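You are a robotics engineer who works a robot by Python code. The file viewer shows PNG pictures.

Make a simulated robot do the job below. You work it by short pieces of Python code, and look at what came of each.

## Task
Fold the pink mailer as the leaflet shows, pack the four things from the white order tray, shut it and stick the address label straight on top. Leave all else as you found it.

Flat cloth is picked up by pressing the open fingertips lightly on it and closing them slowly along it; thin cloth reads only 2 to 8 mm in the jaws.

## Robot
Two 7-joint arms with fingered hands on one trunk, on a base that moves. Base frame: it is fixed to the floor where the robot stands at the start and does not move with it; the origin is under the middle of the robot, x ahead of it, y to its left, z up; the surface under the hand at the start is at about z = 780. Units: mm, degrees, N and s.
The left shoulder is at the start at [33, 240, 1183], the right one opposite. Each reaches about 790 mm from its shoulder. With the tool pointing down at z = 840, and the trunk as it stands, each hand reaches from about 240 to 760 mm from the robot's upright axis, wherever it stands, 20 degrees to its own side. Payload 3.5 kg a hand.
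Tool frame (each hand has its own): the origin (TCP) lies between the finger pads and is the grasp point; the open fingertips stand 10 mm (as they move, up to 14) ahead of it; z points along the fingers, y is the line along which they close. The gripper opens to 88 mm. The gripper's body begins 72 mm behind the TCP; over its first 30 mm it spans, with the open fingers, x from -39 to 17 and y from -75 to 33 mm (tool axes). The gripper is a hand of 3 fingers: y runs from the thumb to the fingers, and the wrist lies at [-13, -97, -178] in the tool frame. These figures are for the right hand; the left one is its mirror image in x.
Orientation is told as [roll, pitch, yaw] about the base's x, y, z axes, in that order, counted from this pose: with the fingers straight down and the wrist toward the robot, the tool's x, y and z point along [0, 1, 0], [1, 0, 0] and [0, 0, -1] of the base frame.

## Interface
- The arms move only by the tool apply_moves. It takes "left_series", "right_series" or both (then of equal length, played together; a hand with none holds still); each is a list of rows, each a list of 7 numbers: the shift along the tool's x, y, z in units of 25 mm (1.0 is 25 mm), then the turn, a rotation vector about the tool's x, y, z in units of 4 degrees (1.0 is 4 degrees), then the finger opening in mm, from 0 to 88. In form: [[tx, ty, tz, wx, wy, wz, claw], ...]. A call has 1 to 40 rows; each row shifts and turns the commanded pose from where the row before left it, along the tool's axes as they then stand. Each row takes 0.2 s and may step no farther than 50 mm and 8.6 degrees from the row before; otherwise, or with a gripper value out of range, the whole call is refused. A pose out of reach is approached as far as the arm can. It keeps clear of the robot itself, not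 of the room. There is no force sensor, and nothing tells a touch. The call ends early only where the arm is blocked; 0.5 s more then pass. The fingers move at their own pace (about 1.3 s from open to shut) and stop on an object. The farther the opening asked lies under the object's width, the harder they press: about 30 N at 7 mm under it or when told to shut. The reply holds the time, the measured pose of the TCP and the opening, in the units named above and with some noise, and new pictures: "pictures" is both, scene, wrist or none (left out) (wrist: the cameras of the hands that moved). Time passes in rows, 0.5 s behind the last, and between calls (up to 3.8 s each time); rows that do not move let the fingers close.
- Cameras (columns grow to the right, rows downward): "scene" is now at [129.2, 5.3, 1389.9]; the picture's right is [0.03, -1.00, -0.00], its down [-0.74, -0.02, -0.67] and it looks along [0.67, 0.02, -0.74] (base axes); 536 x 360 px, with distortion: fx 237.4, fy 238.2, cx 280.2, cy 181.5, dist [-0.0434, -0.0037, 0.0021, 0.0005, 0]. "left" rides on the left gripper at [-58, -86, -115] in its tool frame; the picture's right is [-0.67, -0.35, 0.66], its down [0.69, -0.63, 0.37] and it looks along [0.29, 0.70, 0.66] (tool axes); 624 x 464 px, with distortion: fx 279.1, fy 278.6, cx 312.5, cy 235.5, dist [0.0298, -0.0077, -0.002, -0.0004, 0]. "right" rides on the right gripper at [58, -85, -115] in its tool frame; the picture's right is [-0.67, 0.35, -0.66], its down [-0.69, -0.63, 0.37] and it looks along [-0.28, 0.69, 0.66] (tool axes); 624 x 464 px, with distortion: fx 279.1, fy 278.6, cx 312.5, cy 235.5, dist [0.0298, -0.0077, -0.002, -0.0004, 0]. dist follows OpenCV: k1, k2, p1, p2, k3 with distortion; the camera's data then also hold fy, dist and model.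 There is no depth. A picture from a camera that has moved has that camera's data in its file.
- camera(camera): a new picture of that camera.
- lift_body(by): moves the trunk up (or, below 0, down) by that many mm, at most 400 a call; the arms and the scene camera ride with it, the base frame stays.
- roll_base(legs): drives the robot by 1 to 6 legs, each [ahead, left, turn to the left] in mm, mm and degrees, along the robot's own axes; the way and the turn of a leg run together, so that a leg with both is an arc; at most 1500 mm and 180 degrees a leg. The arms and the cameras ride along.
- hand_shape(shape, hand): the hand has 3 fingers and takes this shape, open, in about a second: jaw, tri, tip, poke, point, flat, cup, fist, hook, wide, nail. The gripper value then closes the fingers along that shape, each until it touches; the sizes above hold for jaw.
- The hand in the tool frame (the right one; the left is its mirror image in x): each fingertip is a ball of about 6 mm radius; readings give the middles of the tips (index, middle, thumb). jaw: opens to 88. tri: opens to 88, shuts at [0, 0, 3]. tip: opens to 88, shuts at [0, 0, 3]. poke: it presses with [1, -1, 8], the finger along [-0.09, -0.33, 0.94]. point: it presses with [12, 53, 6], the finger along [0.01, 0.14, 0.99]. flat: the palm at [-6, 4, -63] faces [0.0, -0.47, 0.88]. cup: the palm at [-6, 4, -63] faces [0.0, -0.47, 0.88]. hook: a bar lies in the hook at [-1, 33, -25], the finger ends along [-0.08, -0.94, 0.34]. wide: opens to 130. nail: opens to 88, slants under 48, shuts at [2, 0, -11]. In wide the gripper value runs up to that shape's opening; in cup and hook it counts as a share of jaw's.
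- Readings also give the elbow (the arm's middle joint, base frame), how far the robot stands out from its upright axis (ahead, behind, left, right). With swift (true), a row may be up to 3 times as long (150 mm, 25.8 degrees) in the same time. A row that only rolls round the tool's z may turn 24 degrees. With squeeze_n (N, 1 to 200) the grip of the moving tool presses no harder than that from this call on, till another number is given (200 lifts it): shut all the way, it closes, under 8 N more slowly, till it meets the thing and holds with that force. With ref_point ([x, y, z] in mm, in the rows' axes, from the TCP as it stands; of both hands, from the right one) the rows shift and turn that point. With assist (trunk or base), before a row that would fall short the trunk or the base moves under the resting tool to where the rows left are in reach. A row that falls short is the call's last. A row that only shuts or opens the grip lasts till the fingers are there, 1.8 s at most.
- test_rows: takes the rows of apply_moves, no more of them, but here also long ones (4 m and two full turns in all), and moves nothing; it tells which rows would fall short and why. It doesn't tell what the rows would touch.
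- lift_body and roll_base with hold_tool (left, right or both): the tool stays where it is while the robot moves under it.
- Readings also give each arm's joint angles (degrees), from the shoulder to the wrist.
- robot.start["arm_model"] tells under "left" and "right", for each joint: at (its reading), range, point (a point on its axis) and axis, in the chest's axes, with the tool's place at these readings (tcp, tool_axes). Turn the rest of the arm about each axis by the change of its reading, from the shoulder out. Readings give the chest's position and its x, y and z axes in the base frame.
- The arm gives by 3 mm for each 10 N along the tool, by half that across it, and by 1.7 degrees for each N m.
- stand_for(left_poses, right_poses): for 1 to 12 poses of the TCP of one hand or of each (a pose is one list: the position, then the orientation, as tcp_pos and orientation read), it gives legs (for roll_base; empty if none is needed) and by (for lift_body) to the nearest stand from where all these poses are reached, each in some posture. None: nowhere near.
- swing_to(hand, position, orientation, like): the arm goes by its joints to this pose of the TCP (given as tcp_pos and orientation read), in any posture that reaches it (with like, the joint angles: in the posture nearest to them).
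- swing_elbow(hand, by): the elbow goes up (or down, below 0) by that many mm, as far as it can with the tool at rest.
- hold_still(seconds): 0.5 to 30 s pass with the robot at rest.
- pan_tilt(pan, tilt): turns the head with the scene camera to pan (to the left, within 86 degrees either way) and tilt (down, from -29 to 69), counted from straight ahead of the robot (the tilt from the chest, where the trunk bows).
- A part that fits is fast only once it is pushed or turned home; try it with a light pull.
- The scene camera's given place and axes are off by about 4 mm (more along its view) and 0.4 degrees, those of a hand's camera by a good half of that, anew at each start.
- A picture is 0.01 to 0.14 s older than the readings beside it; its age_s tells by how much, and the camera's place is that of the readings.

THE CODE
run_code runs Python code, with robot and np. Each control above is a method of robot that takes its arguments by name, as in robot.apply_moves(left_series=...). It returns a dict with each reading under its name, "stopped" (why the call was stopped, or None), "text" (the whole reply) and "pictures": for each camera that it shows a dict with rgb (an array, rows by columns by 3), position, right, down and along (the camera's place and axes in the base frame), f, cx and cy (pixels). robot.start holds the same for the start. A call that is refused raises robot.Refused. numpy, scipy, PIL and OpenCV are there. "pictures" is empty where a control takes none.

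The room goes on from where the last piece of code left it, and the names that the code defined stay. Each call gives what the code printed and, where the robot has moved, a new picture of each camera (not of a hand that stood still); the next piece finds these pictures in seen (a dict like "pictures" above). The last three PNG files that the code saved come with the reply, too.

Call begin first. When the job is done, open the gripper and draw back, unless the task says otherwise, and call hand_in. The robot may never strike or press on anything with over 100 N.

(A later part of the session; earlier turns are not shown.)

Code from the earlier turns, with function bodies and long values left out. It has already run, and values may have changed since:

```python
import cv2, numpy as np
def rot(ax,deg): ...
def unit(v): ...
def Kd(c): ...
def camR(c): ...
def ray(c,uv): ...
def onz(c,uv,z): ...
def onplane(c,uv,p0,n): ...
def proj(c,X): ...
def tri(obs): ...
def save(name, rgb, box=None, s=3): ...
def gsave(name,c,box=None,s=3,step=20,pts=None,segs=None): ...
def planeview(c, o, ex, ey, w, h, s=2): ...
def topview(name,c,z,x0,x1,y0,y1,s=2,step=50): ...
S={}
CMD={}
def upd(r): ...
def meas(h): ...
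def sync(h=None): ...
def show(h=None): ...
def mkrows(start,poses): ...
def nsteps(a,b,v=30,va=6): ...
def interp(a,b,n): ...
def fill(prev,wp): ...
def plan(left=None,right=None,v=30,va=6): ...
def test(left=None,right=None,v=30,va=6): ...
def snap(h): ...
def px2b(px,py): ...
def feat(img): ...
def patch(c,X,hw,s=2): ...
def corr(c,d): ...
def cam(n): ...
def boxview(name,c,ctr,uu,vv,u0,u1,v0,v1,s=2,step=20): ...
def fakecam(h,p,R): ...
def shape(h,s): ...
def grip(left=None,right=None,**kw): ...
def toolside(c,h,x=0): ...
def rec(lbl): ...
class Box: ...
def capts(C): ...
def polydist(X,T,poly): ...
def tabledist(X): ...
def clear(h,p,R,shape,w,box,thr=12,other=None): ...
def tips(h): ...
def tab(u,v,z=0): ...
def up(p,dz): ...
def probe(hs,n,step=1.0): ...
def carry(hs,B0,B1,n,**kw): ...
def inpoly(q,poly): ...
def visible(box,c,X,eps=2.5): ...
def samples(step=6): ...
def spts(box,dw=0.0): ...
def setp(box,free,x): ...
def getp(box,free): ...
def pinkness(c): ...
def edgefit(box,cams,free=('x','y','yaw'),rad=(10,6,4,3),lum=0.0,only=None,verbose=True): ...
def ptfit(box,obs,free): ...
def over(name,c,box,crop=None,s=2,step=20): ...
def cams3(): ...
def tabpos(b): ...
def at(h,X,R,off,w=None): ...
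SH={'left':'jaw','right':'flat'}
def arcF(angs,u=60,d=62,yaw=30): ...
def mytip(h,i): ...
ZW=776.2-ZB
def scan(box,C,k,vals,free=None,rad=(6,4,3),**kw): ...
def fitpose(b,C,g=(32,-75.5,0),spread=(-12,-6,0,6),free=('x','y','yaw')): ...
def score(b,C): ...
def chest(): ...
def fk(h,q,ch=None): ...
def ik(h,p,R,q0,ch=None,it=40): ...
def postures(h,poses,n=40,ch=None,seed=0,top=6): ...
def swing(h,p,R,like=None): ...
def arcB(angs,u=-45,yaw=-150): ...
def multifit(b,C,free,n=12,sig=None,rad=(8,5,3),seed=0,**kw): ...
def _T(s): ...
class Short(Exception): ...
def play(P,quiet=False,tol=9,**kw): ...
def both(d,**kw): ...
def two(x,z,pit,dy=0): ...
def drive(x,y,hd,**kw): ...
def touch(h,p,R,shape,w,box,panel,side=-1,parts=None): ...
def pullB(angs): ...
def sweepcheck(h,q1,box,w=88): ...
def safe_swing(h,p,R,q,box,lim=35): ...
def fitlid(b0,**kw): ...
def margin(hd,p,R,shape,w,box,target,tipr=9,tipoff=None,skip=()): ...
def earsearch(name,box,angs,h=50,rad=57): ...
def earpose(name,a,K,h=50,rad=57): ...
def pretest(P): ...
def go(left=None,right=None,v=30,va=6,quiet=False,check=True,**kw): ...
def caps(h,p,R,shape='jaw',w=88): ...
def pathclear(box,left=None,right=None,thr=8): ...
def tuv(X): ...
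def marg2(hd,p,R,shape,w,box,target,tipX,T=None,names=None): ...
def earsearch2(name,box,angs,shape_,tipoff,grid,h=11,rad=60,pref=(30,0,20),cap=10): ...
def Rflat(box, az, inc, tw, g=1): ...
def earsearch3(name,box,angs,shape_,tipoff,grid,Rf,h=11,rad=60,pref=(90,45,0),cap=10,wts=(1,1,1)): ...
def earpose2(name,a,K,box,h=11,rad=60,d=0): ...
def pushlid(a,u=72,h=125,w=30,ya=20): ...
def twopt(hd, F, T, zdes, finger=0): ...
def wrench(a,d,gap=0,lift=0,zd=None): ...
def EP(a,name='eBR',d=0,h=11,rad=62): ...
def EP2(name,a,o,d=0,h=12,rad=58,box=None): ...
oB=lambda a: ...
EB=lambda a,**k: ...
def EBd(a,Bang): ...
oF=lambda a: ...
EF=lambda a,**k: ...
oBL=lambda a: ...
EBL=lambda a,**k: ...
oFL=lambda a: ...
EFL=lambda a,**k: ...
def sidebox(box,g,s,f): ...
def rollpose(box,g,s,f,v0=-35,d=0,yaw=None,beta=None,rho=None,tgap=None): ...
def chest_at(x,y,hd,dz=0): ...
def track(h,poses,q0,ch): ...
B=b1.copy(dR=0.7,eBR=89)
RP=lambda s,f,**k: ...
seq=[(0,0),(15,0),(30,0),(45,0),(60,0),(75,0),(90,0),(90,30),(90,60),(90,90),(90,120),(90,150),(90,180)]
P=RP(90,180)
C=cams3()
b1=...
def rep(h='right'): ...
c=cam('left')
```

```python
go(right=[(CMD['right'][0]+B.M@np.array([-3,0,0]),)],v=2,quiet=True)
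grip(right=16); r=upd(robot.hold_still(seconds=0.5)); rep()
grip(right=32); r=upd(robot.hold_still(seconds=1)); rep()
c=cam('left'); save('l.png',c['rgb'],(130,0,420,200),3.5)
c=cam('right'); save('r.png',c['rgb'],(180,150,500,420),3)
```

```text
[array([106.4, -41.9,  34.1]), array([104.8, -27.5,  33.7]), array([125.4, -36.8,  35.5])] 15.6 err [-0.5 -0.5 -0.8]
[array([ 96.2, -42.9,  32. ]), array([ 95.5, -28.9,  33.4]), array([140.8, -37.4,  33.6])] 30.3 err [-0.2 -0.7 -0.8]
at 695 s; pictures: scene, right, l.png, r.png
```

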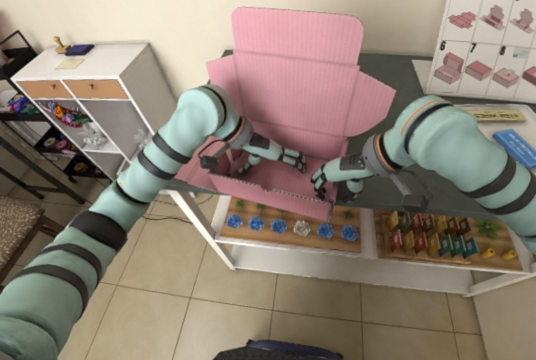

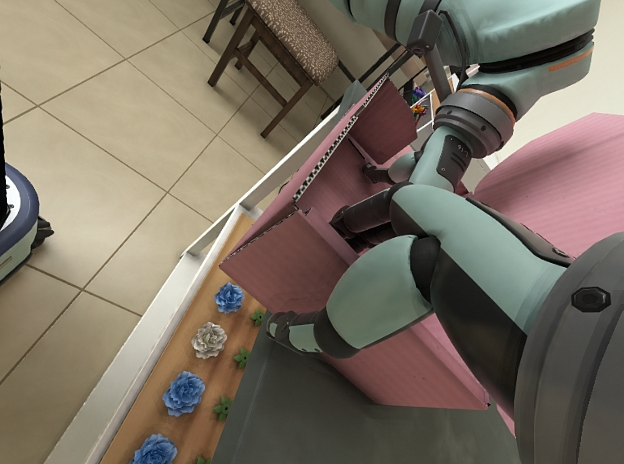

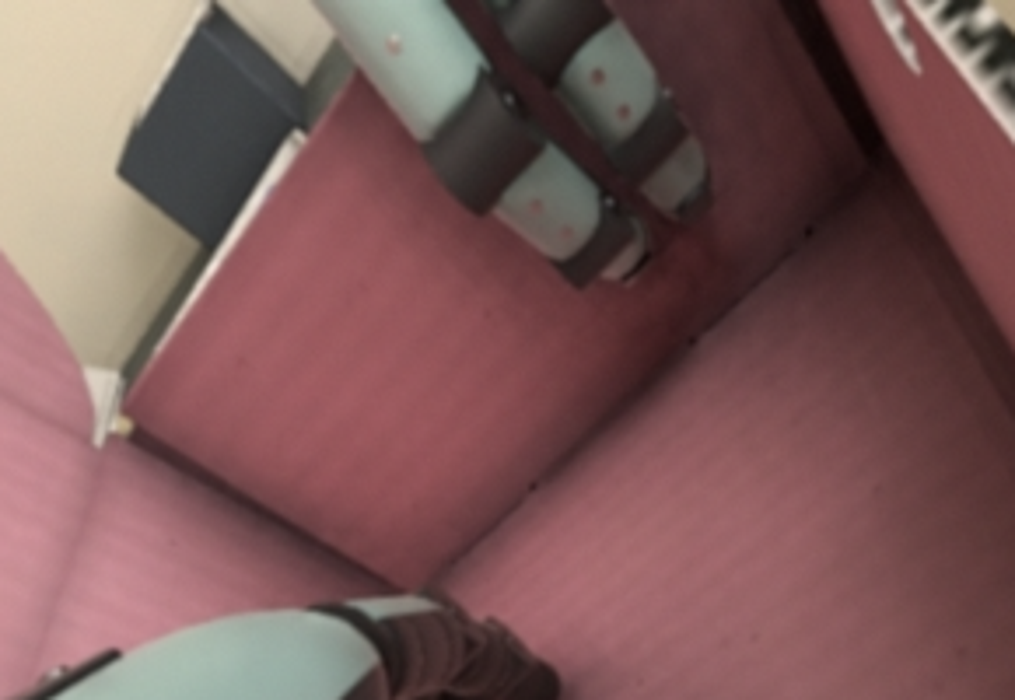

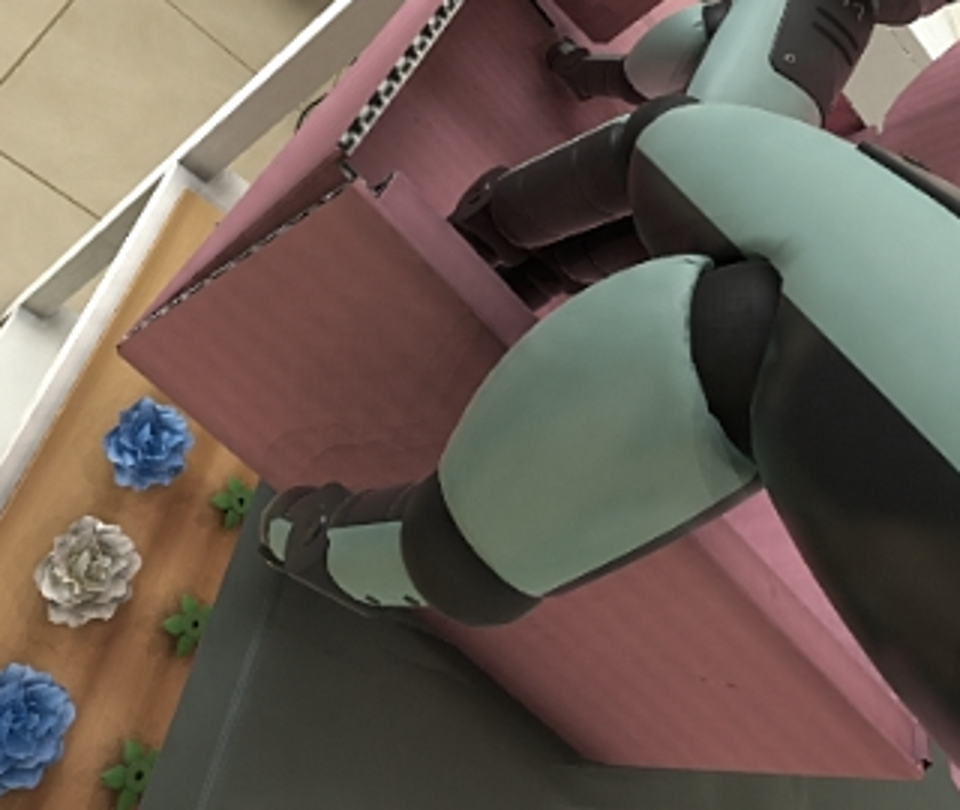

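```python
B=sidebox(B,1,89,180); B.a.update(eFR=90,eBR=90,B=85)
go(right=[(up(CMD['right'][0],75),)],v=15)
go(left=[(up(CMD['left'][0],15),)],v=5,quiet=True)
WLo=[(B.P(-28,5,120),),(B.P(-130,-20,170),),(np.array([430,720,950.]),B.O(0,-10,-72),130)]
WRo=[(np.array([410,110,950.]),B.O(0,0,85),45)]
pathclear(B,left=WLo,thr=12)
go(right=WRo,v=25); go(left=WLo,v=25)
C=cams3(); B=multifit(B,C,('x','y','yaw','B','F','eFL','eBL'),n=3,sig={'x':1,'y':1,'yaw':.5,'B':1,'F':1,'eFL':2,'eBL':2},rad=(6,4,3))
over('s.png',C[0],B,crop=(150,40,420,240),s=4)
r=upd(robot.pan_tilt(pan=55,tilt=38)); c=cam('scene'); gsave('a.png',c,s=2)
print(tabpos(B))
```

```text
right p [443.3 348.3 891.8] rpy [ 0.   0.1 83.9] w 30.4 err [-0.3  0.1 -1.4] dang 0.2 q [ 76  48 -35 116 116 -97  26] elb [368   5 947]
clear: {}
right p [411.2 108.5 950.1] rpy [ 0.   0.2 78.8] w 43.4 err [ 1.2 -1.5  0.1] dang 0.2 q [  36   86   10  119  150 -100    2] elb [ 203 -154 1005]
left p [429.  717.9 949.7] rpy [  0.  -10.1 -78.1] w 129.7 err [-1.  -2.1 -0.3] dang 0.1 q [  45   73    7   98  158 -118   -7] elb [174 882 953]
625.6 {'x': 494.1, 'y': 462.2, 'yaw': -6.4, 'B': 84.6, 'F': 88.5, 'eFL': 88.1, 'eBL': 91.5}
624.8 {'x': 494.1, 'y': 462.2, 'yaw': -6.4, 'B': 84.6, 'F': 88.5, 'eFL': 88.1, 'eBL': 91.6}
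624.7 {'x': 494.1, 'y': 462.2, 'yaw': -6.4, 'B': 84.6, 'F': 88.5, 'eFL': 88.1, 'eBL': 91.7}
(array([284.5,  43. ]), -10.4)
at 705 s; pictures: scene, right, left, s.png, a.png
```

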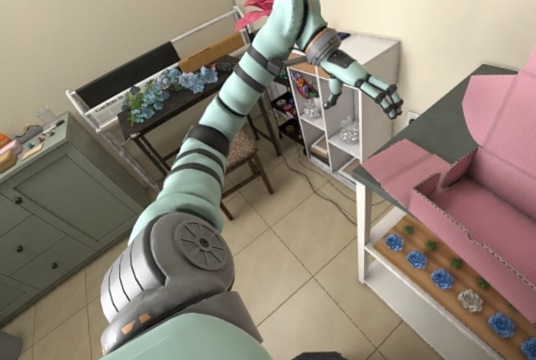

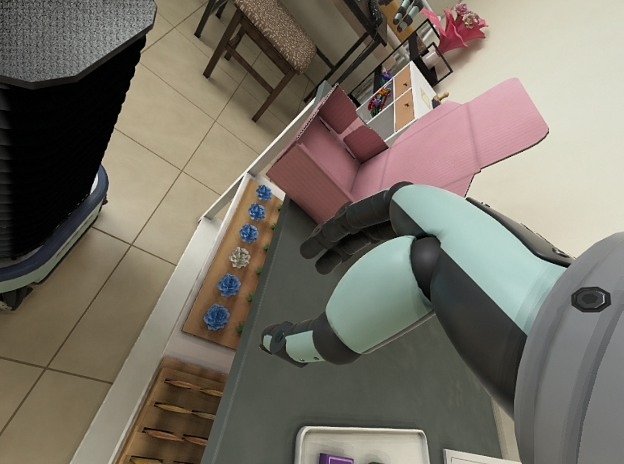

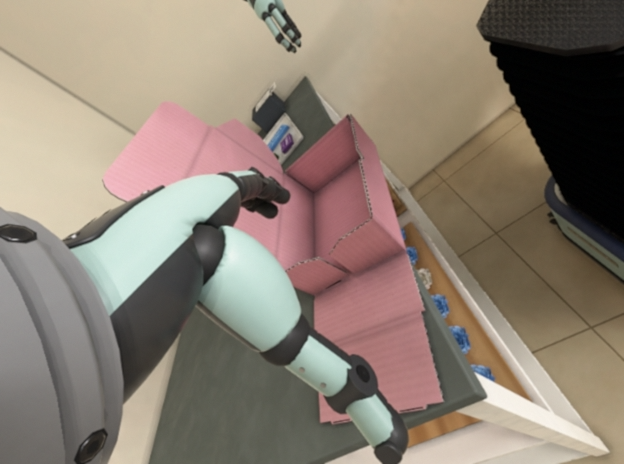

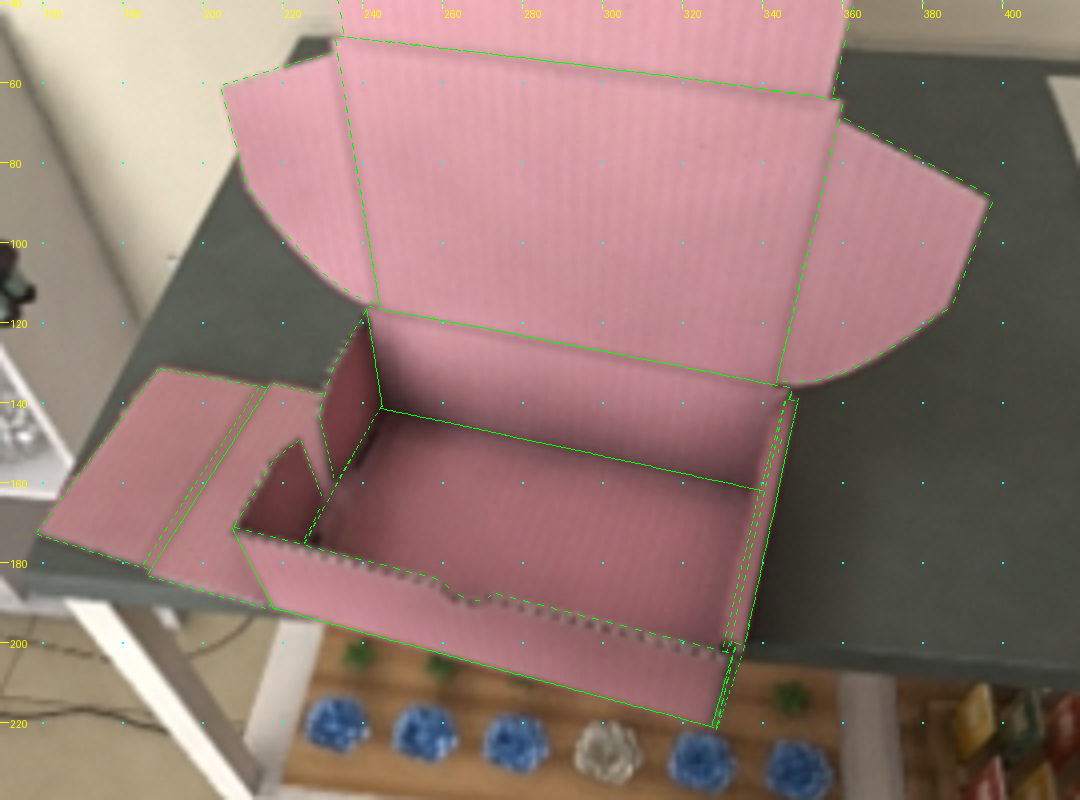

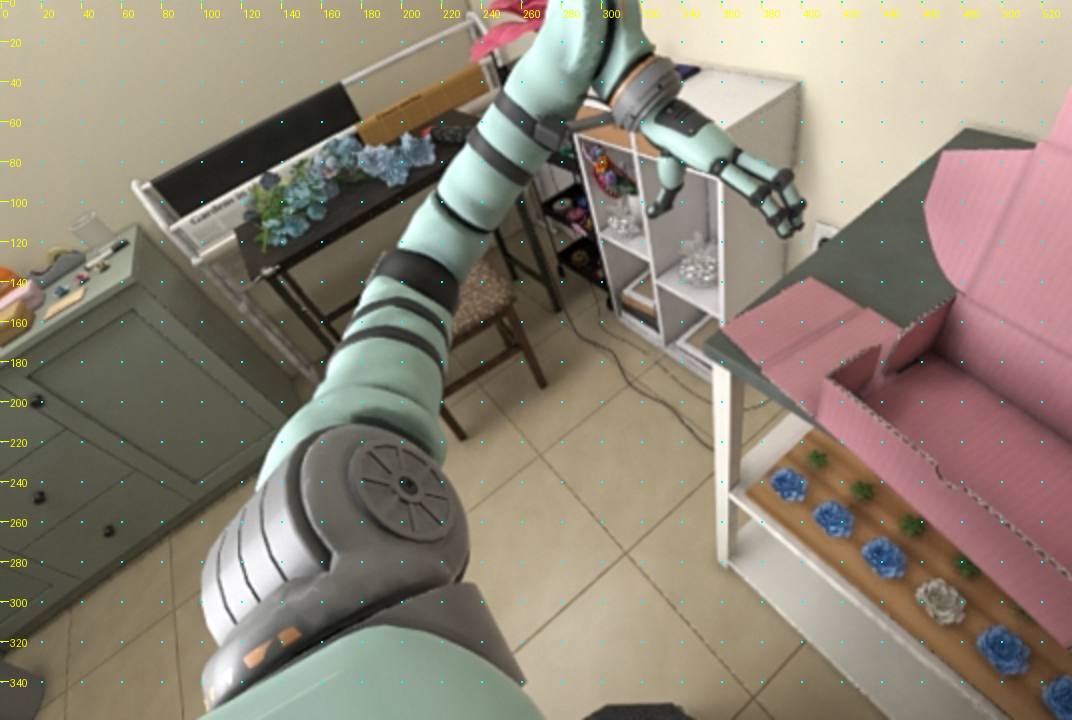

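```python
for n,uv in dict(stool1=(231,220),stool2=(272,194),cab=(338,182),leg=(362,283),desk=(279,156)).items(): print(n,np.round(onz(c,uv,0)))
Bt=B.copy(); X=tab(215,95); Bt.x,Bt.y,Bt.yaw=X[0],X[1],6.0
holdR=(Bt.P(26,8,ZW-7),Bt.O(0,0,72))
print(clear('right',*holdR,'wide',130,sidebox(Bt,-1,90,115),thr=25))
PSL=[rollpose(Bt,-1,0,0,d=15)[:2]]+[rollpose(Bt,-1,s,f)[:2] for s,f in seq]
print([np.round(p[0]) for p in PSL[:2]])
for s,f in [(0,0),(15,0),(30,0),(45,0),(60,0)]:
    P=rollpose(Bt,-1,s,f); print(s,clear('left',P[0],P[1],'jaw',P[2],sidebox(Bt,-1,s,f),thr=40))
for x,y,hd in [(20,640,4),(20,680,4),(40,660,4),(0,660,10),(20,620,10)]:
    ch=chest_at(x,y,hd,0); o=track('left',PSL[::-1],[66,44,-37,116,104,-92,19],ch)
    l=track('right',[holdR,(B.P(117,5,38),B.O(0,0,90)),(Bt.P(117,5,38),Bt.O(0,0,90))],[58,36,-24,98,106,-102,-2],ch)
    print((x,y,hd),'end',o[0][0],'start',o[-1][0],'e %.1f m %.0f'%(max(t[1] for t in o),min(t[2] for t in o)),'| R',[(t[0].tolist(),round(t[1],1)) for t in l])
```

```text
stool1 [[  69. 1509.    0.]]
stool2 [[ 392. 1499.    0.]]
cab [[ 776. 1268.    0.]]
leg [[443. 719.   0.]]
desk [[ 630. 1786.    0.]]
{'base': ('thumb', -6.6), 'F': ('cam', 10.8), 'IL': ('index', 19.1), 'eFR': ('thumb', 17.2), 'SR': ('wrist', 15.4), 'TR': ('wrist', 13.0), 'IR': ('wrist', 13.0), 'table': ('thumb', -6.5)}
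[array([470., 812., 708.]), array([470., 812., 723.])]
0 {'IL': ('index', 0.1), 'table': ('index', 38.8)}
15 {'IL': ('index', 0.1)}
30 {'IL': ('index', 0.1)}
45 {'IL': ('index', 0.3)}
60 {'IL': ('mid', 0.6)}
(20, 640, 4) end [ 73  33 -43 108 103 -93  16] start [ 17  17   5  88 150 -93 -68] e 0.1 m 14 | R [([47, 47, -16, 108, 107, -100, 1], np.float64(0.0)), ([23, 69, 10, 112, 137, -106, -16], np.float64(0.0)), ([51, 61, -15, 97, 137, -111, -20], np.float64(0.0))]
(20, 680, 4) end [ 76  27 -45 104 100 -93  18] start [ 17  14   1  90 145 -87 -70] e 0.1 m 19 | R [([43, 51, -12, 107, 112, -101, -4], np.float64(0.0)), ([19, 71, 14, 107, 141, -109, -22], np.float64(0.0)), ([48, 65, -12, 94, 141, -113, -25], np.float64(0.0))]
(40, 660, 4) end [ 73  31 -45 111 101 -93  21] start [ 14  16   2  93 148 -89 -70] e 0.1 m 16 | R [([42, 50, -13, 112, 109, -100, 1], np.float64(0.0)), ([15, 70, 16, 114, 139, -106, -19], np.float64(0.0)), ([46, 66, -12, 101, 139, -109, -22], np.float64(0.0))]
(0, 660, 10) end [ 79  21 -45  93 103 -93   9] start [ 27  13  -1  80 145 -92 -69] e 0.1 m 19 | R [([38, 54, -7, 108, 111, -99, -4], np.float64(0.0)), ([9, 71, 23, 108, 140, -107, -22], np.float64(0.0)), ([42, 70, -7, 95, 141, -109, -26], np.float64(0.1))]
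(20, 620, 10) end [ 76  28 -44 102 105 -94  11] start [ 24  17   1  81 151 -96 -67] e 0.1 m 13 | R [([40, 51, -11, 113, 107, -98, 4], np.float64(0.1)), ([9, 70, 22, 117, 136, -103, -16], np.float64(0.0)), ([42, 68, -9, 103, 137, -105, -21], np.float64(0.1))]
at 705 s; pictures: none, as the robot has not moved
```

```python
r=upd(robot.pan_tilt(pan=-12,tilt=38))
drive(18,630,4.0); CMD['left'][2]=130; CMD['right'][2]=45
shape('left','jaw'); SH['left']='jaw'; sync('left'); CMD['left'][2]=88
C=cams3(); B=multifit(B,C,('x','y','yaw','B','F'),n=4,sig={'x':2,'y':2,'yaw':.5,'B':1,'F':1},rad=(8,5,3))
over('s.png',C[0],B,s=2); show()
R=B.O(0,0,90); W=[(B.P(117,8,130),R,40),(B.P(117,8,42),R,40)]
pathclear(B,right=W,thr=15); r=test(right=W)
```

```text
None [22.3, 635.7, 3.9]
700.9 {'x': 496.1, 'y': 461.2, 'yaw': -6.5, 'B': 84.6, 'F': 86.6}
700.4 {'x': 496.1, 'y': 461.2, 'yaw': -6.5, 'B': 84.6, 'F': 86.6}
700.1 {'x': 496.1, 'y': 461.1, 'yaw': -6.5, 'B': 84.6, 'F': 86.6}
left p [478.  989.4 948.6] rpy [ -0.1 -10.  -78. ] w 85.9 err [0. 0. 0.] dang 0.0 q [  45   73    7   98  158 -118   -7] elb [ 225 1155  951]
right p [461.  383.4 949.3] rpy [ 0.   0.1 79. ] w 43.4 err [-0.5  2.8 -0.9] dang 0.3 q [  36   86   10  119  150 -100    2] elb [ 253  116 1004]
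clear: {('right', 'SR'): (('thumb', 13.9), '11/14'), ('right', 'TR'): (('thumb', 14.2), '11/14')}
every row is in reach
right fingertips at the last pose, as now bent (base frame): [[487.0, 374.0, 820.0], [502.0, 372.0, 821.0], [486.0, 317.0, 821.0]]
at 710 s; pictures: scene, right, left, s.png
```

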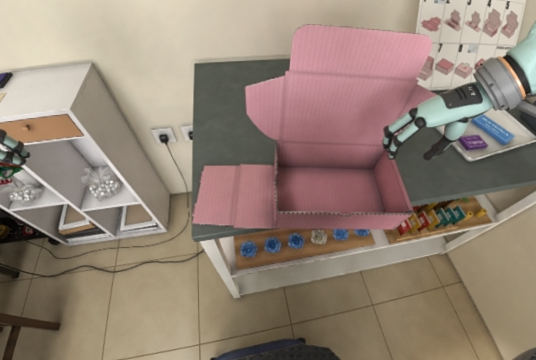

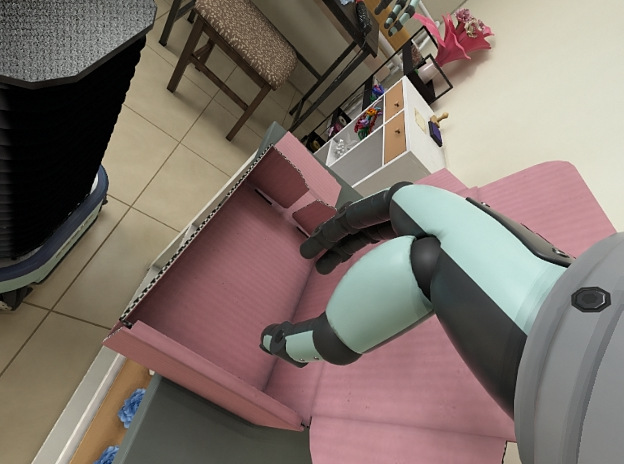

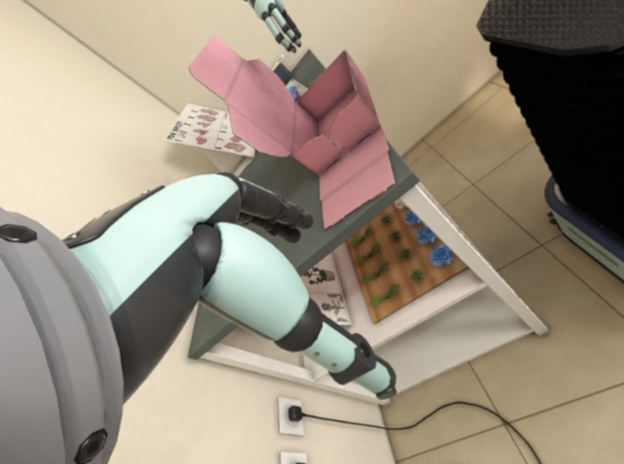

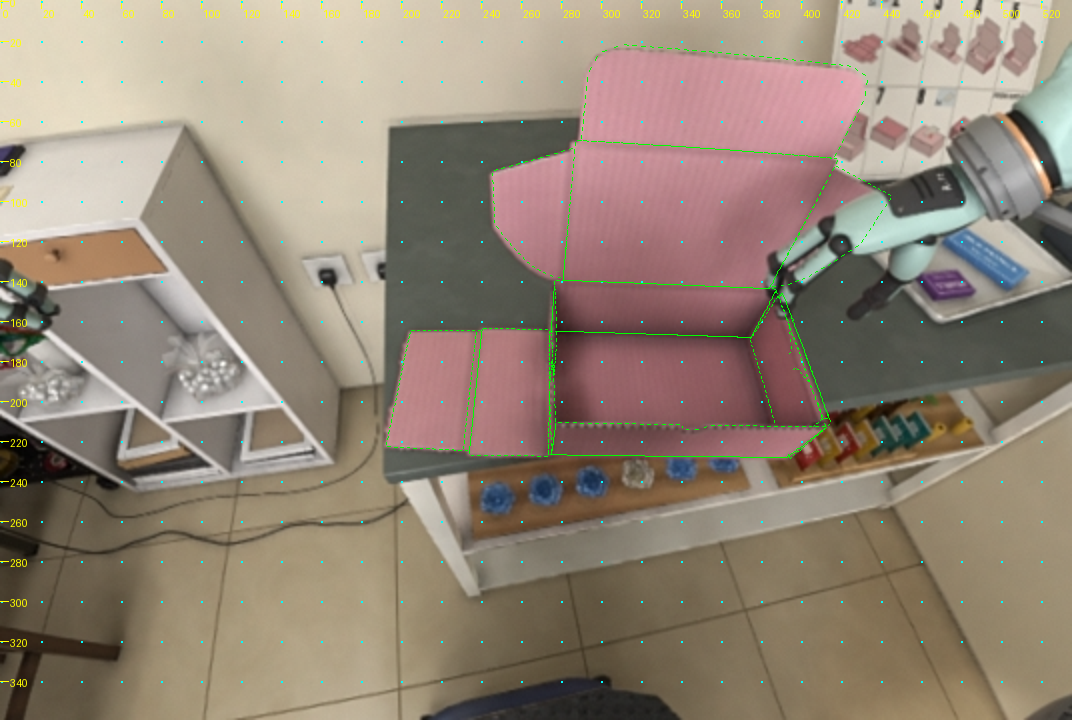

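```python
go(right=W[:1],v=20); go(right=W[1:],v=12)
grip(right=0,squeeze_n=22); rep()
B0=B.copy(); Bm=B.copy(); X=tab(265,80); Bm.x,Bm.y,Bm.yaw=X[0],X[1],-1
carry(['right'],B0,Bm,12)
C=cams3(); b1=fitpose(Bm,C,g=(117,8,0),spread=(-6,0,6,12)); print(tabpos(b1)); over('s.png',C[0],b1,s=2)
```

```text
right p [491.2 345.9 912.3] rpy [ 0.2  0.  83.6] w 38.5 err [0.5 1.9 0.6] dang 0.2 q [  35   81    6  110  150 -106  -10] elb [260 121 976]
right p [490.9 344.8 823.3] rpy [ 0.2  0.1 83.6] w 38.5 err [ 0.2  0.8 -0.4] dang 0.2 q [  26   70    6  112  136 -103  -16] elb [243 130 913]
[array([109.8,   4.1,  41.1]), array([109.3,  18.7,  40.6]), array([125.4,   8.1,  41.2])] 2.8 err [-0.9  0.6  1.4]
right p [534.  369.1 823.8] rpy [ 0.2  0.2 88.6] w 2.9 err [-1.6  2.1  0.1] dang 0.5 q [  42   66   -6  102  137 -109  -18] elb [299 157 912]
fit {'x': 525.0, 'y': 481.8, 'yaw': 1.3} n 1297 inl 683
(array([267. ,  75.2]), -2.7)
at 719 s; pictures: scene, right, left, s.png
```

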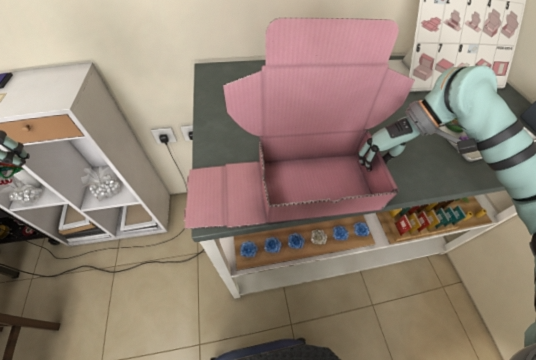

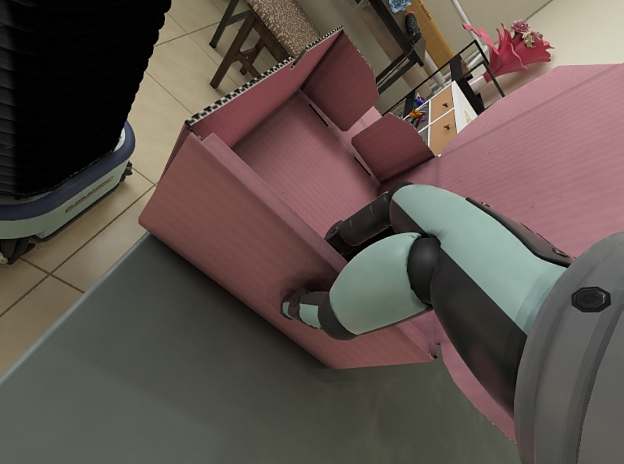

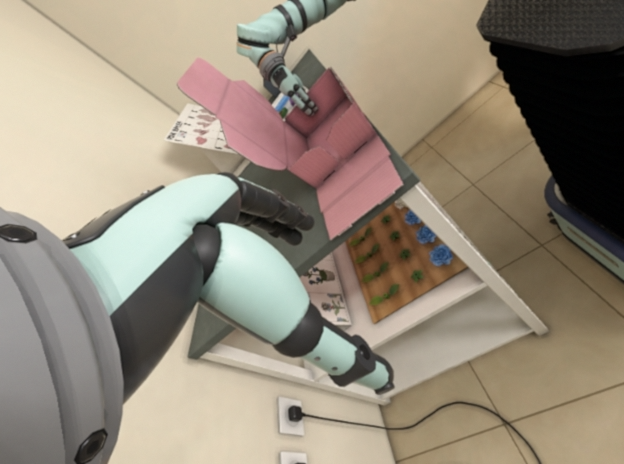

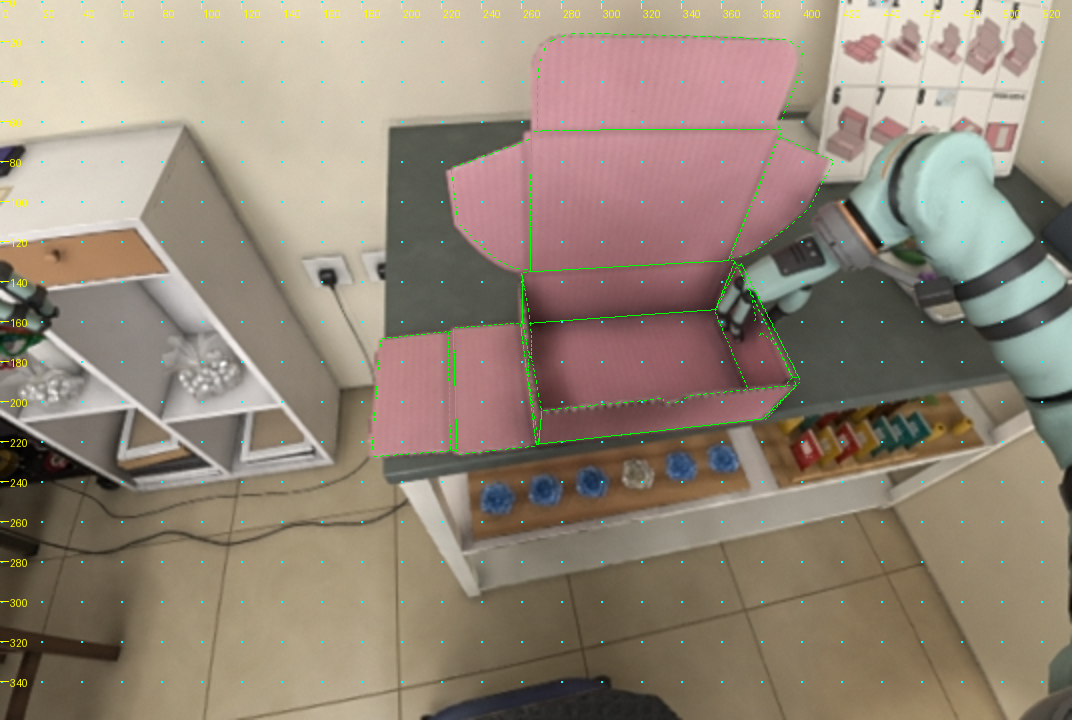

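```python
B=b1.copy(); Bm=B.copy(); X=tab(212,95); Bm.x,Bm.y,Bm.yaw=X[0],X[1],6
carry(['right'],B,Bm,12)
grip(right=36); go(right=[(up(CMD['right'][0],85),)],v=15)
shape('right','wide'); SH['right']='wide'; sync('right'); CMD['right'][2]=130; grip(right=130)
C=cams3(); b1=fitpose(Bm,C,g=(117,8,0),spread=(-6,0,6,12))
B=multifit(b1,C,('x','y','yaw','B','F','eFL','eBL'),n=3,sig={'x':1,'y':1,'yaw':.5,'B':1,'F':1,'eFL':2,'eBL':2},rad=(6,4,3)); print(tabpos(B)); over('s.png',C[0],B,s=2)
R=B.O(0,0,72); WR=[(B.P(26,5,125),R,130),(B.P(26,8,ZW+10),R,130)]
pathclear(B,right=WR,thr=15); r=test(right=WR)
```

```text
right p [560.8 426.3 823.7] rpy [ 0.2  0.1 93.5] w 2.8 err [-0.1  1.8  0. ] dang 0.3 q [  53   60  -16   98  134 -110  -16] elb [338 191 904]
right p [560.2 424.5 907.7] rpy [ 0.1  0.1 93.5] w 36.0 err [-0.7 -0.  -1. ] dang 0.3 q [  64   66  -18   97  146 -115   -8] elb [363 190 959]
fit {'x': 538.3, 'y': 537.6, 'yaw': 6.8} n 1356 inl 638
656.6 {'x': 537.8, 'y': 537.5, 'yaw': 6.7, 'B': 83.7, 'F': 87.1, 'eFL': 89.9, 'eBL': 91.0}
656.5 {'x': 537.7, 'y': 537.5, 'yaw': 6.7, 'B': 83.7, 'F': 87.1, 'eFL': 89.9, 'eBL': 91.1}
656.4 {'x': 537.8, 'y': 537.5, 'yaw': 6.7, 'B': 83.7, 'F': 87.0, 'eFL': 89.9, 'eBL': 91.1}
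(array([212.4,  91.8]), 2.7)
clear: {('right', 'TR'): (('thumb', 14.6), '13/19'), ('right', 'IR'): (('thumb', 13.0), '19/19'), ('right', 'base'): (('thumb', 7.6), '19/19'), ('right', 'table'): (('thumb', 9.6), '19/19')}
every row is in reach
right fingertips at the last pose, as now bent (base frame): [[556.0, 585.0, 799.0], [572.0, 582.0, 798.0], [535.0, 444.0, 801.0]]
at 730 s; pictures: scene, right, s.png
```

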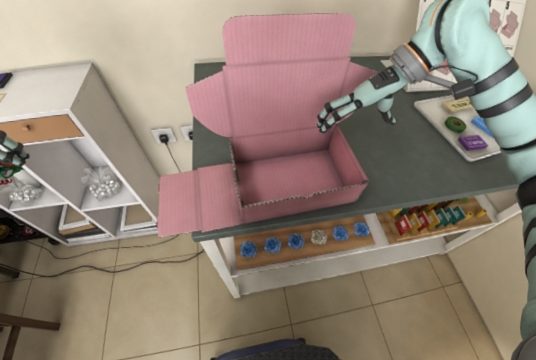

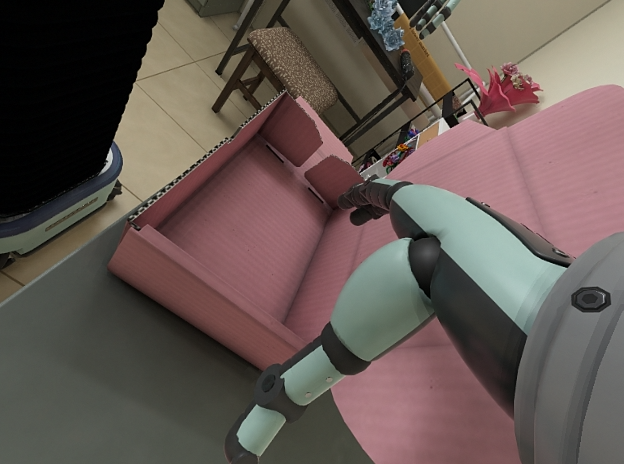

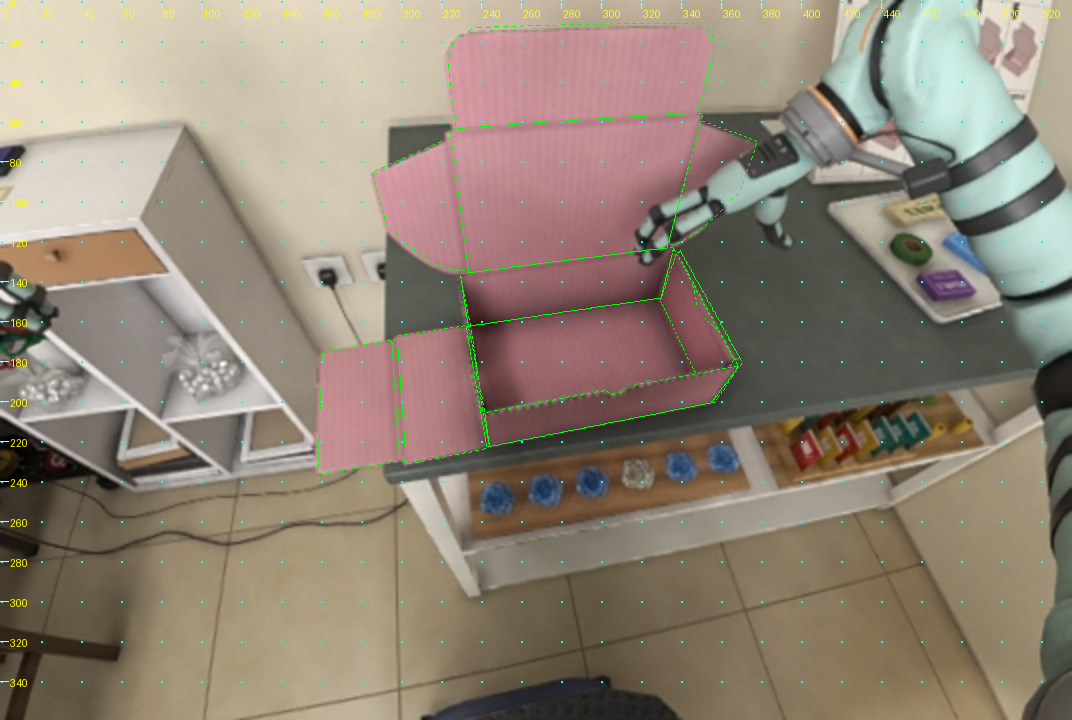

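```python
go(right=WR,v=20); go(right=[(B.P(26,8,ZW+1),)],v=5); go(right=[(B.P(26,8,ZW-7.5),)],v=3); rep('right')
C=cams3(); B=multifit(B,C,('x','y','yaw'),n=2,sig={'x':1,'y':1,'yaw':.5},rad=(5,4,3))
LP=lambda s,f,**k:rollpose(B,-1,s,f,**k)
P=LP(0,0,d=12); R=P[1]
W=[(P[0]+B.M@np.array([-55,-12,110]),B.O(0,-55,-76),88),(P[0]+B.M@np.array([-45,-10,0]),R,88),P]
pathclear(B,left=W,thr=30)
seq2=[(0,0),(15,0),(30,0),(45,0),(60,0),(75,0),(90,0),(90,30),(90,60),(90,90),(90,120),(90,150),(90,180)]
r=test(left=W+[LP(*s) for s in seq2],v=45,va=8)
```

```text
right p [548.1 514.6 787. ] rpy [ 0.1  0.3 78.7] w 129.1 err [-0.6  2.   0.8] dang 0.3 q [ 52  51 -23 109 109 -95   3] elb [351 224 870]
right p [548.3 513.2 778. ] rpy [ 0.1  0.3 78.7] w 129.2 err [-0.4  0.6  0.8] dang 0.3 q [ 52  51 -23 108 108 -94   2] elb [346 224 866]
right p [548.7 514.2 774.4] rpy [-0.2 -0.7 78.5] w 129.8 err [-0.   1.6  5.7] dang 0.8 q [ 50  50 -22 108 108 -93   0] elb [345 225 861]
[array([-44.3,  24.4,   4.4]), array([-41. ,  39.3,   6.8]), array([ 91.4, -13.9,   5. ])] 129.8 err [-1.6  0.2  5.7]
563.3 {'x': 537.8, 'y': 540.3, 'yaw': 6.2}
562.9 {'x': 537.9, 'y': 540.3, 'yaw': 6.2}
clear: {('left', 'IL'): (('index', 11.8), '29/29')}
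every row is in reach
left fingertips at the last pose, as now bent (base frame): [[490.0, 603.0, 816.0], [503.0, 605.0, 814.0], [484.0, 703.0, 818.0]]
at 739 s; pictures: scene, right
```

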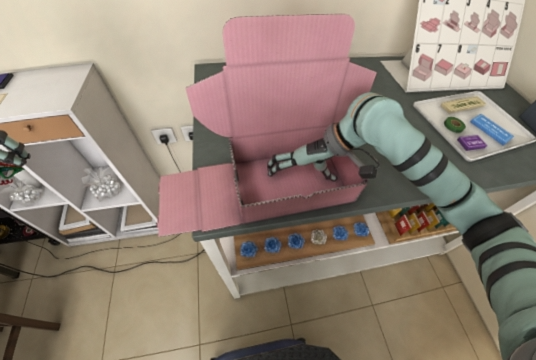

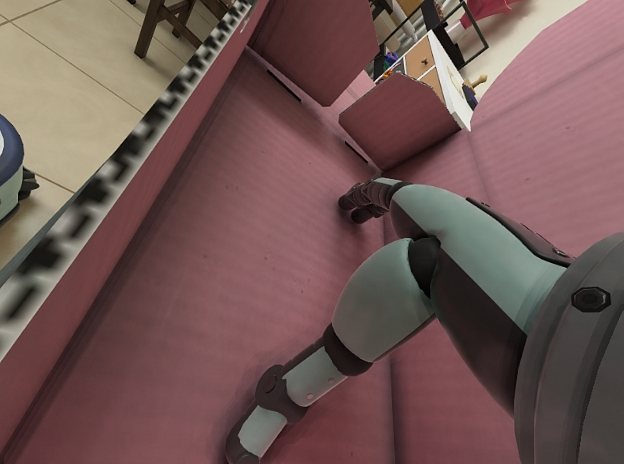

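```python
go(left=W[:1],v=25); go(left=W[1:2],v=18); go(left=W[2:],v=10,squeeze_n=28)
go(left=[LP(s,0) for s in (0,5,10,20,30,38,45)],v=8,va=3)
C=cams3(); b1=multifit(sidebox(B,-1,43,4),C,('x','y','yaw','SL','IL'),n=3,sig={'x':1,'y':1,'yaw':0.5,'SL':3,'IL':3},rad=(8,5,3))
over('a.png',C[0],b1,crop=(140,60,400,260),s=4)
assert abs(b1.a['SL']-44)<6 and np.hypot(b1.x-B.x,b1.y-B.y)<6
B.x,B.y,B.yaw=b1.x,b1.y,b1.yaw
go(left=[LP(s,0) for s in (52,60,68,76,83,90)],v=8,va=3)
go(left=[LP(90,f) for f in (8,16,24,32,40)],v=6,va=3)
C=cams3(); b1=multifit(sidebox(B,-1,90,42),C,('x','y','yaw','SL','IL','B'),n=4,sig={'x':1,'y':1,'yaw':0.5,'SL':3,'IL':3,'B':1},rad=(8,5,3))
over('s.png',C[0],b1,crop=(140,60,400,260),s=4); rep('left')
```

```text
left p [449.5 870.8 821.1] rpy [  0.  -54.8 -69.5] w 79.7 err [1.4 0.6 0.5] dang 0.3 q [ 18  22  23 112 140 -98 -32] elb [134 999 734]
left p [453.3 860.2 710.8] rpy [  0.8 -68.1 -72.3] w 79.7 err [ 2.2 -0.3  0.2] dang 0.4 q [  18   13   20   86  153 -111  -54] elb [134 954 718]
left p [467.9 818.1 710.6] rpy [  0.8 -68.  -72.3] w 79.7 err [1.9 1.3 0. ] dang 0.4 q [  20    8   19   88  146 -108  -55] elb [142 924 715]
left p [473.6 789.1 835.3] rpy [  0.1 -58.2 -80.6] w 79.2 err [1.7 0.7 0.1] dang 0.3 q [ 27  19  12 108 138 -97 -32] elb [191 973 735]
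421.5 {'x': 538.1, 'y': 538.9, 'yaw': 6.3, 'SL': 34.9, 'IL': 20.3}
421.5 {'x': 538.1, 'y': 538.9, 'yaw': 6.3, 'SL': 35.0, 'IL': 20.2}
417.6 {'x': 538.7, 'y': 538.5, 'yaw': 6.6, 'SL': 35.0, 'IL': 19.6}
Traceback (most recent call last):
  File "code158", line 5, in <module>
    assert abs(b1.a['SL']-44)<6 and np.hypot(b1.x-B.x,b1.y-B.y)<6
           ^^^^^^^^^^^^^^^^^^^^^^^^^^^^^^^^^^^^^^^^^^^^^^^^^^^^^^
AssertionError
at 752 s; pictures: scene, left, a.png
```

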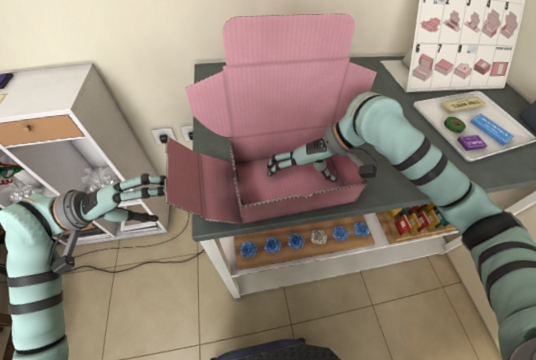

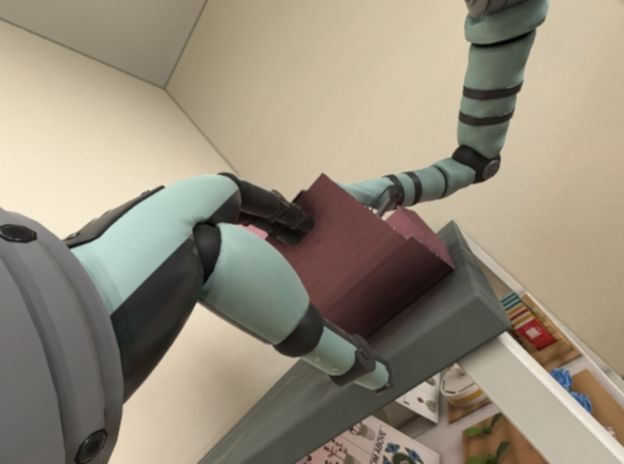

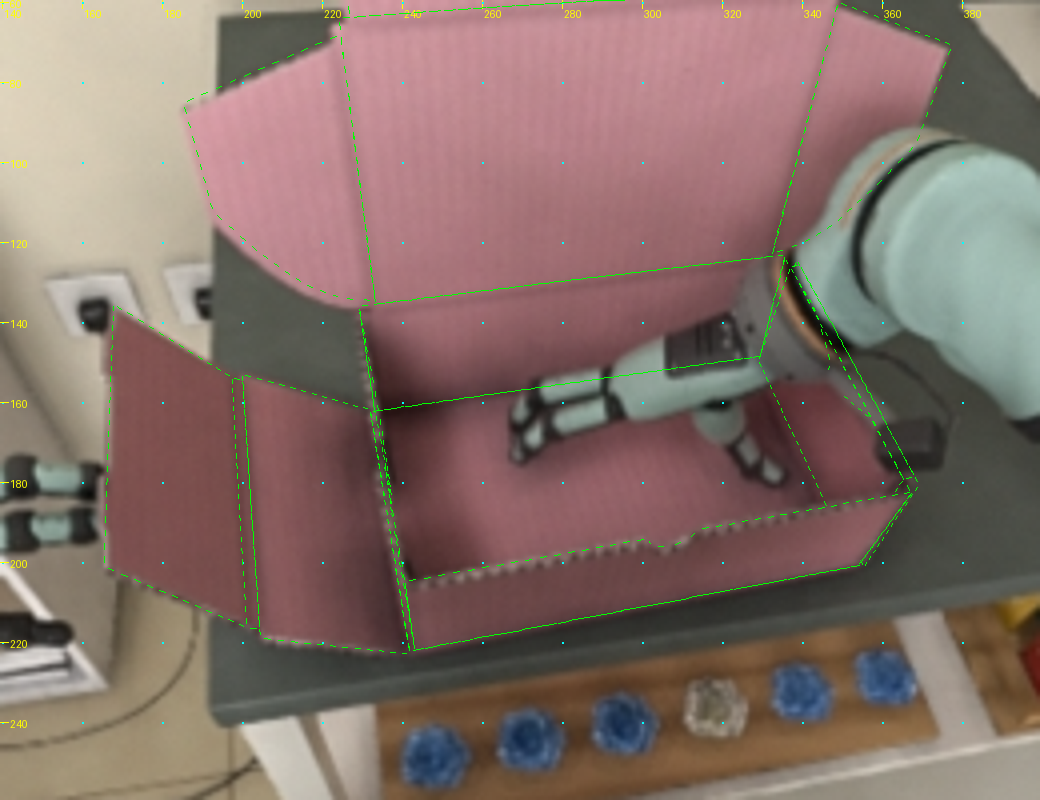

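```python
B.x,B.y,B.yaw=b1.x,b1.y,b1.yaw
go(left=[LP(s,0,rho=54) for s in (52,60,68,75)],v=8,va=3)
C=cams3(); b1=multifit(B.copy(SL=64,TL=10,IL=12),C,('SL','IL','B','F'),n=5,sig={'SL':5,'IL':6,'B':1,'F':1},rad=(8,5,3))
over('a.png',C[0],b1,crop=(140,60,400,260),s=4); save('r.png',C[2]['rgb'],(200,0,520,220),3); rep('left')
```

```text
left p [479.3 729.4 875. ] rpy [  0.4 -51.4 -83.7] w 81.3 err [-0.4 -0.   1.3] dang 0.4 q [ 36  19   4 113 127 -92 -21] elb [233 967 751]
446.7 {'SL': 57.9, 'IL': 28.7, 'B': 85.7, 'F': 87.0}
446.7 {'SL': 57.9, 'IL': 28.7, 'B': 85.7, 'F': 87.0}
446.7 {'SL': 57.9, 'IL': 28.8, 'B': 85.6, 'F': 86.9}
[array([-162.7,  -42.1,  129.2]), array([-161.1,  -27.4,  130.9]), array([-226.3,  -37.5,   53.9])] 81.3 err [-0.  -0.4  1.3]
at 757 s; pictures: scene, left, a.png, r.png
```

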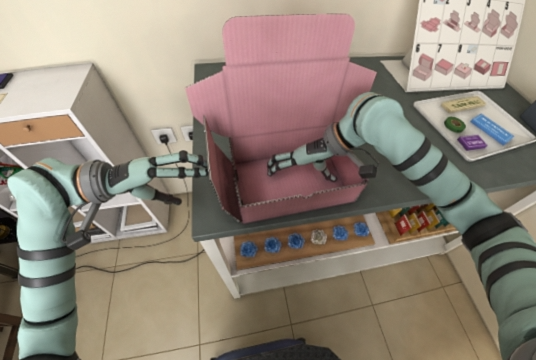

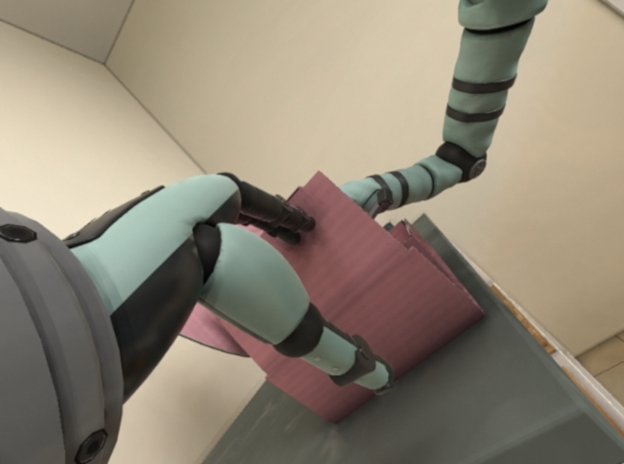

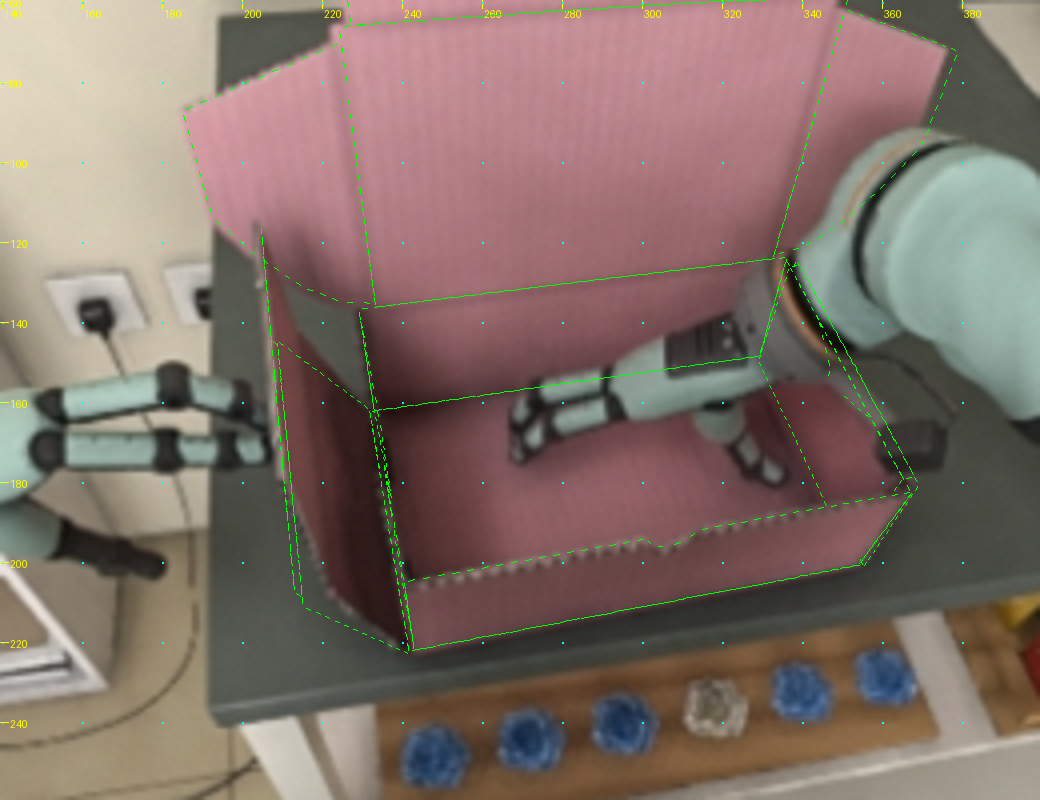

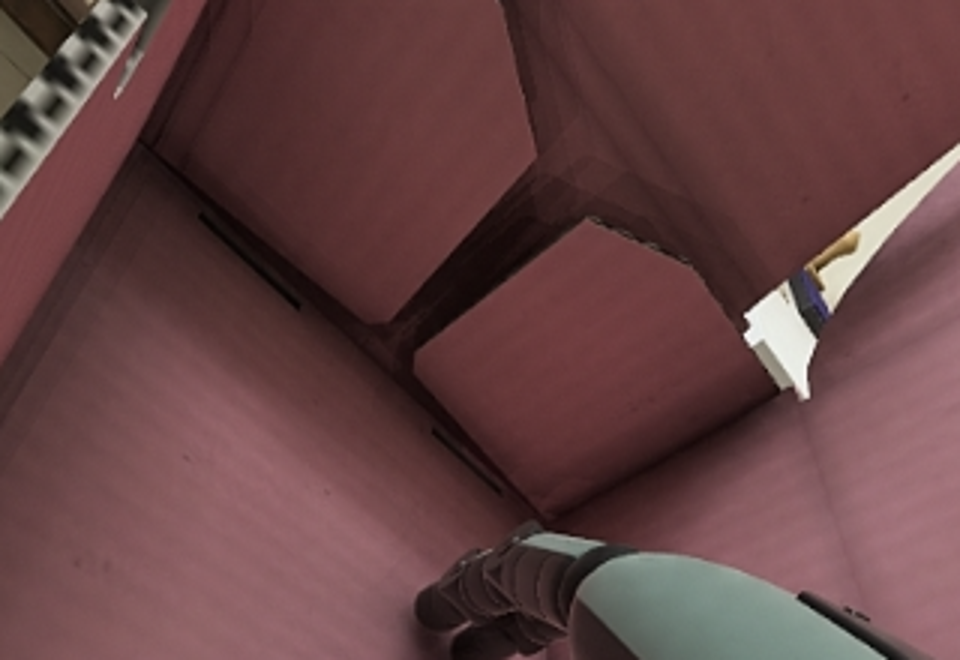

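```python
go(left=[LP(83,0,rho=55),LP(90,0,rho=56)]+[LP(90,f) for f in (8,16,24,32,40,45)],v=7,va=3)
C=cams3(); b1=multifit(sidebox(B,-1,89,48),C,('x','y','yaw','SL','IL'),n=4,sig={'x':1,'y':1,'yaw':0.5,'SL':3,'IL':3},rad=(8,5,3))
over('s.png',C[0],b1,crop=(140,60,400,260),s=4); rep('left'); save('r.png',C[2]['rgb'],(200,0,520,220),3)
```

```text
left p [489.7 657.2 881.5] rpy [  0.4 -38.3 -83.7] w 79.2 err [1.9 0.1 1.4] dang 0.5 q [ 47  18  -8 114 109 -91  -7] elb [290 945 773]
427.8 {'x': 535.8, 'y': 542.6, 'yaw': 5.8, 'SL': 89.4, 'IL': 22.8}
419.5 {'x': 536.2, 'y': 541.5, 'yaw': 6.0, 'SL': 88.5, 'IL': 23.5}
419.2 {'x': 537.4, 'y': 540.5, 'yaw': 6.7, 'SL': 87.5, 'IL': 24.4}
[array([-84.7, -39.6, 125.8]), array([-84.7, -25.5, 126.7]), array([-158.7,  -35.1,   69.3])] 79.2 err [0.1 1.9 1.4]
at 763 s; pictures: scene, left, s.png, r.png
```

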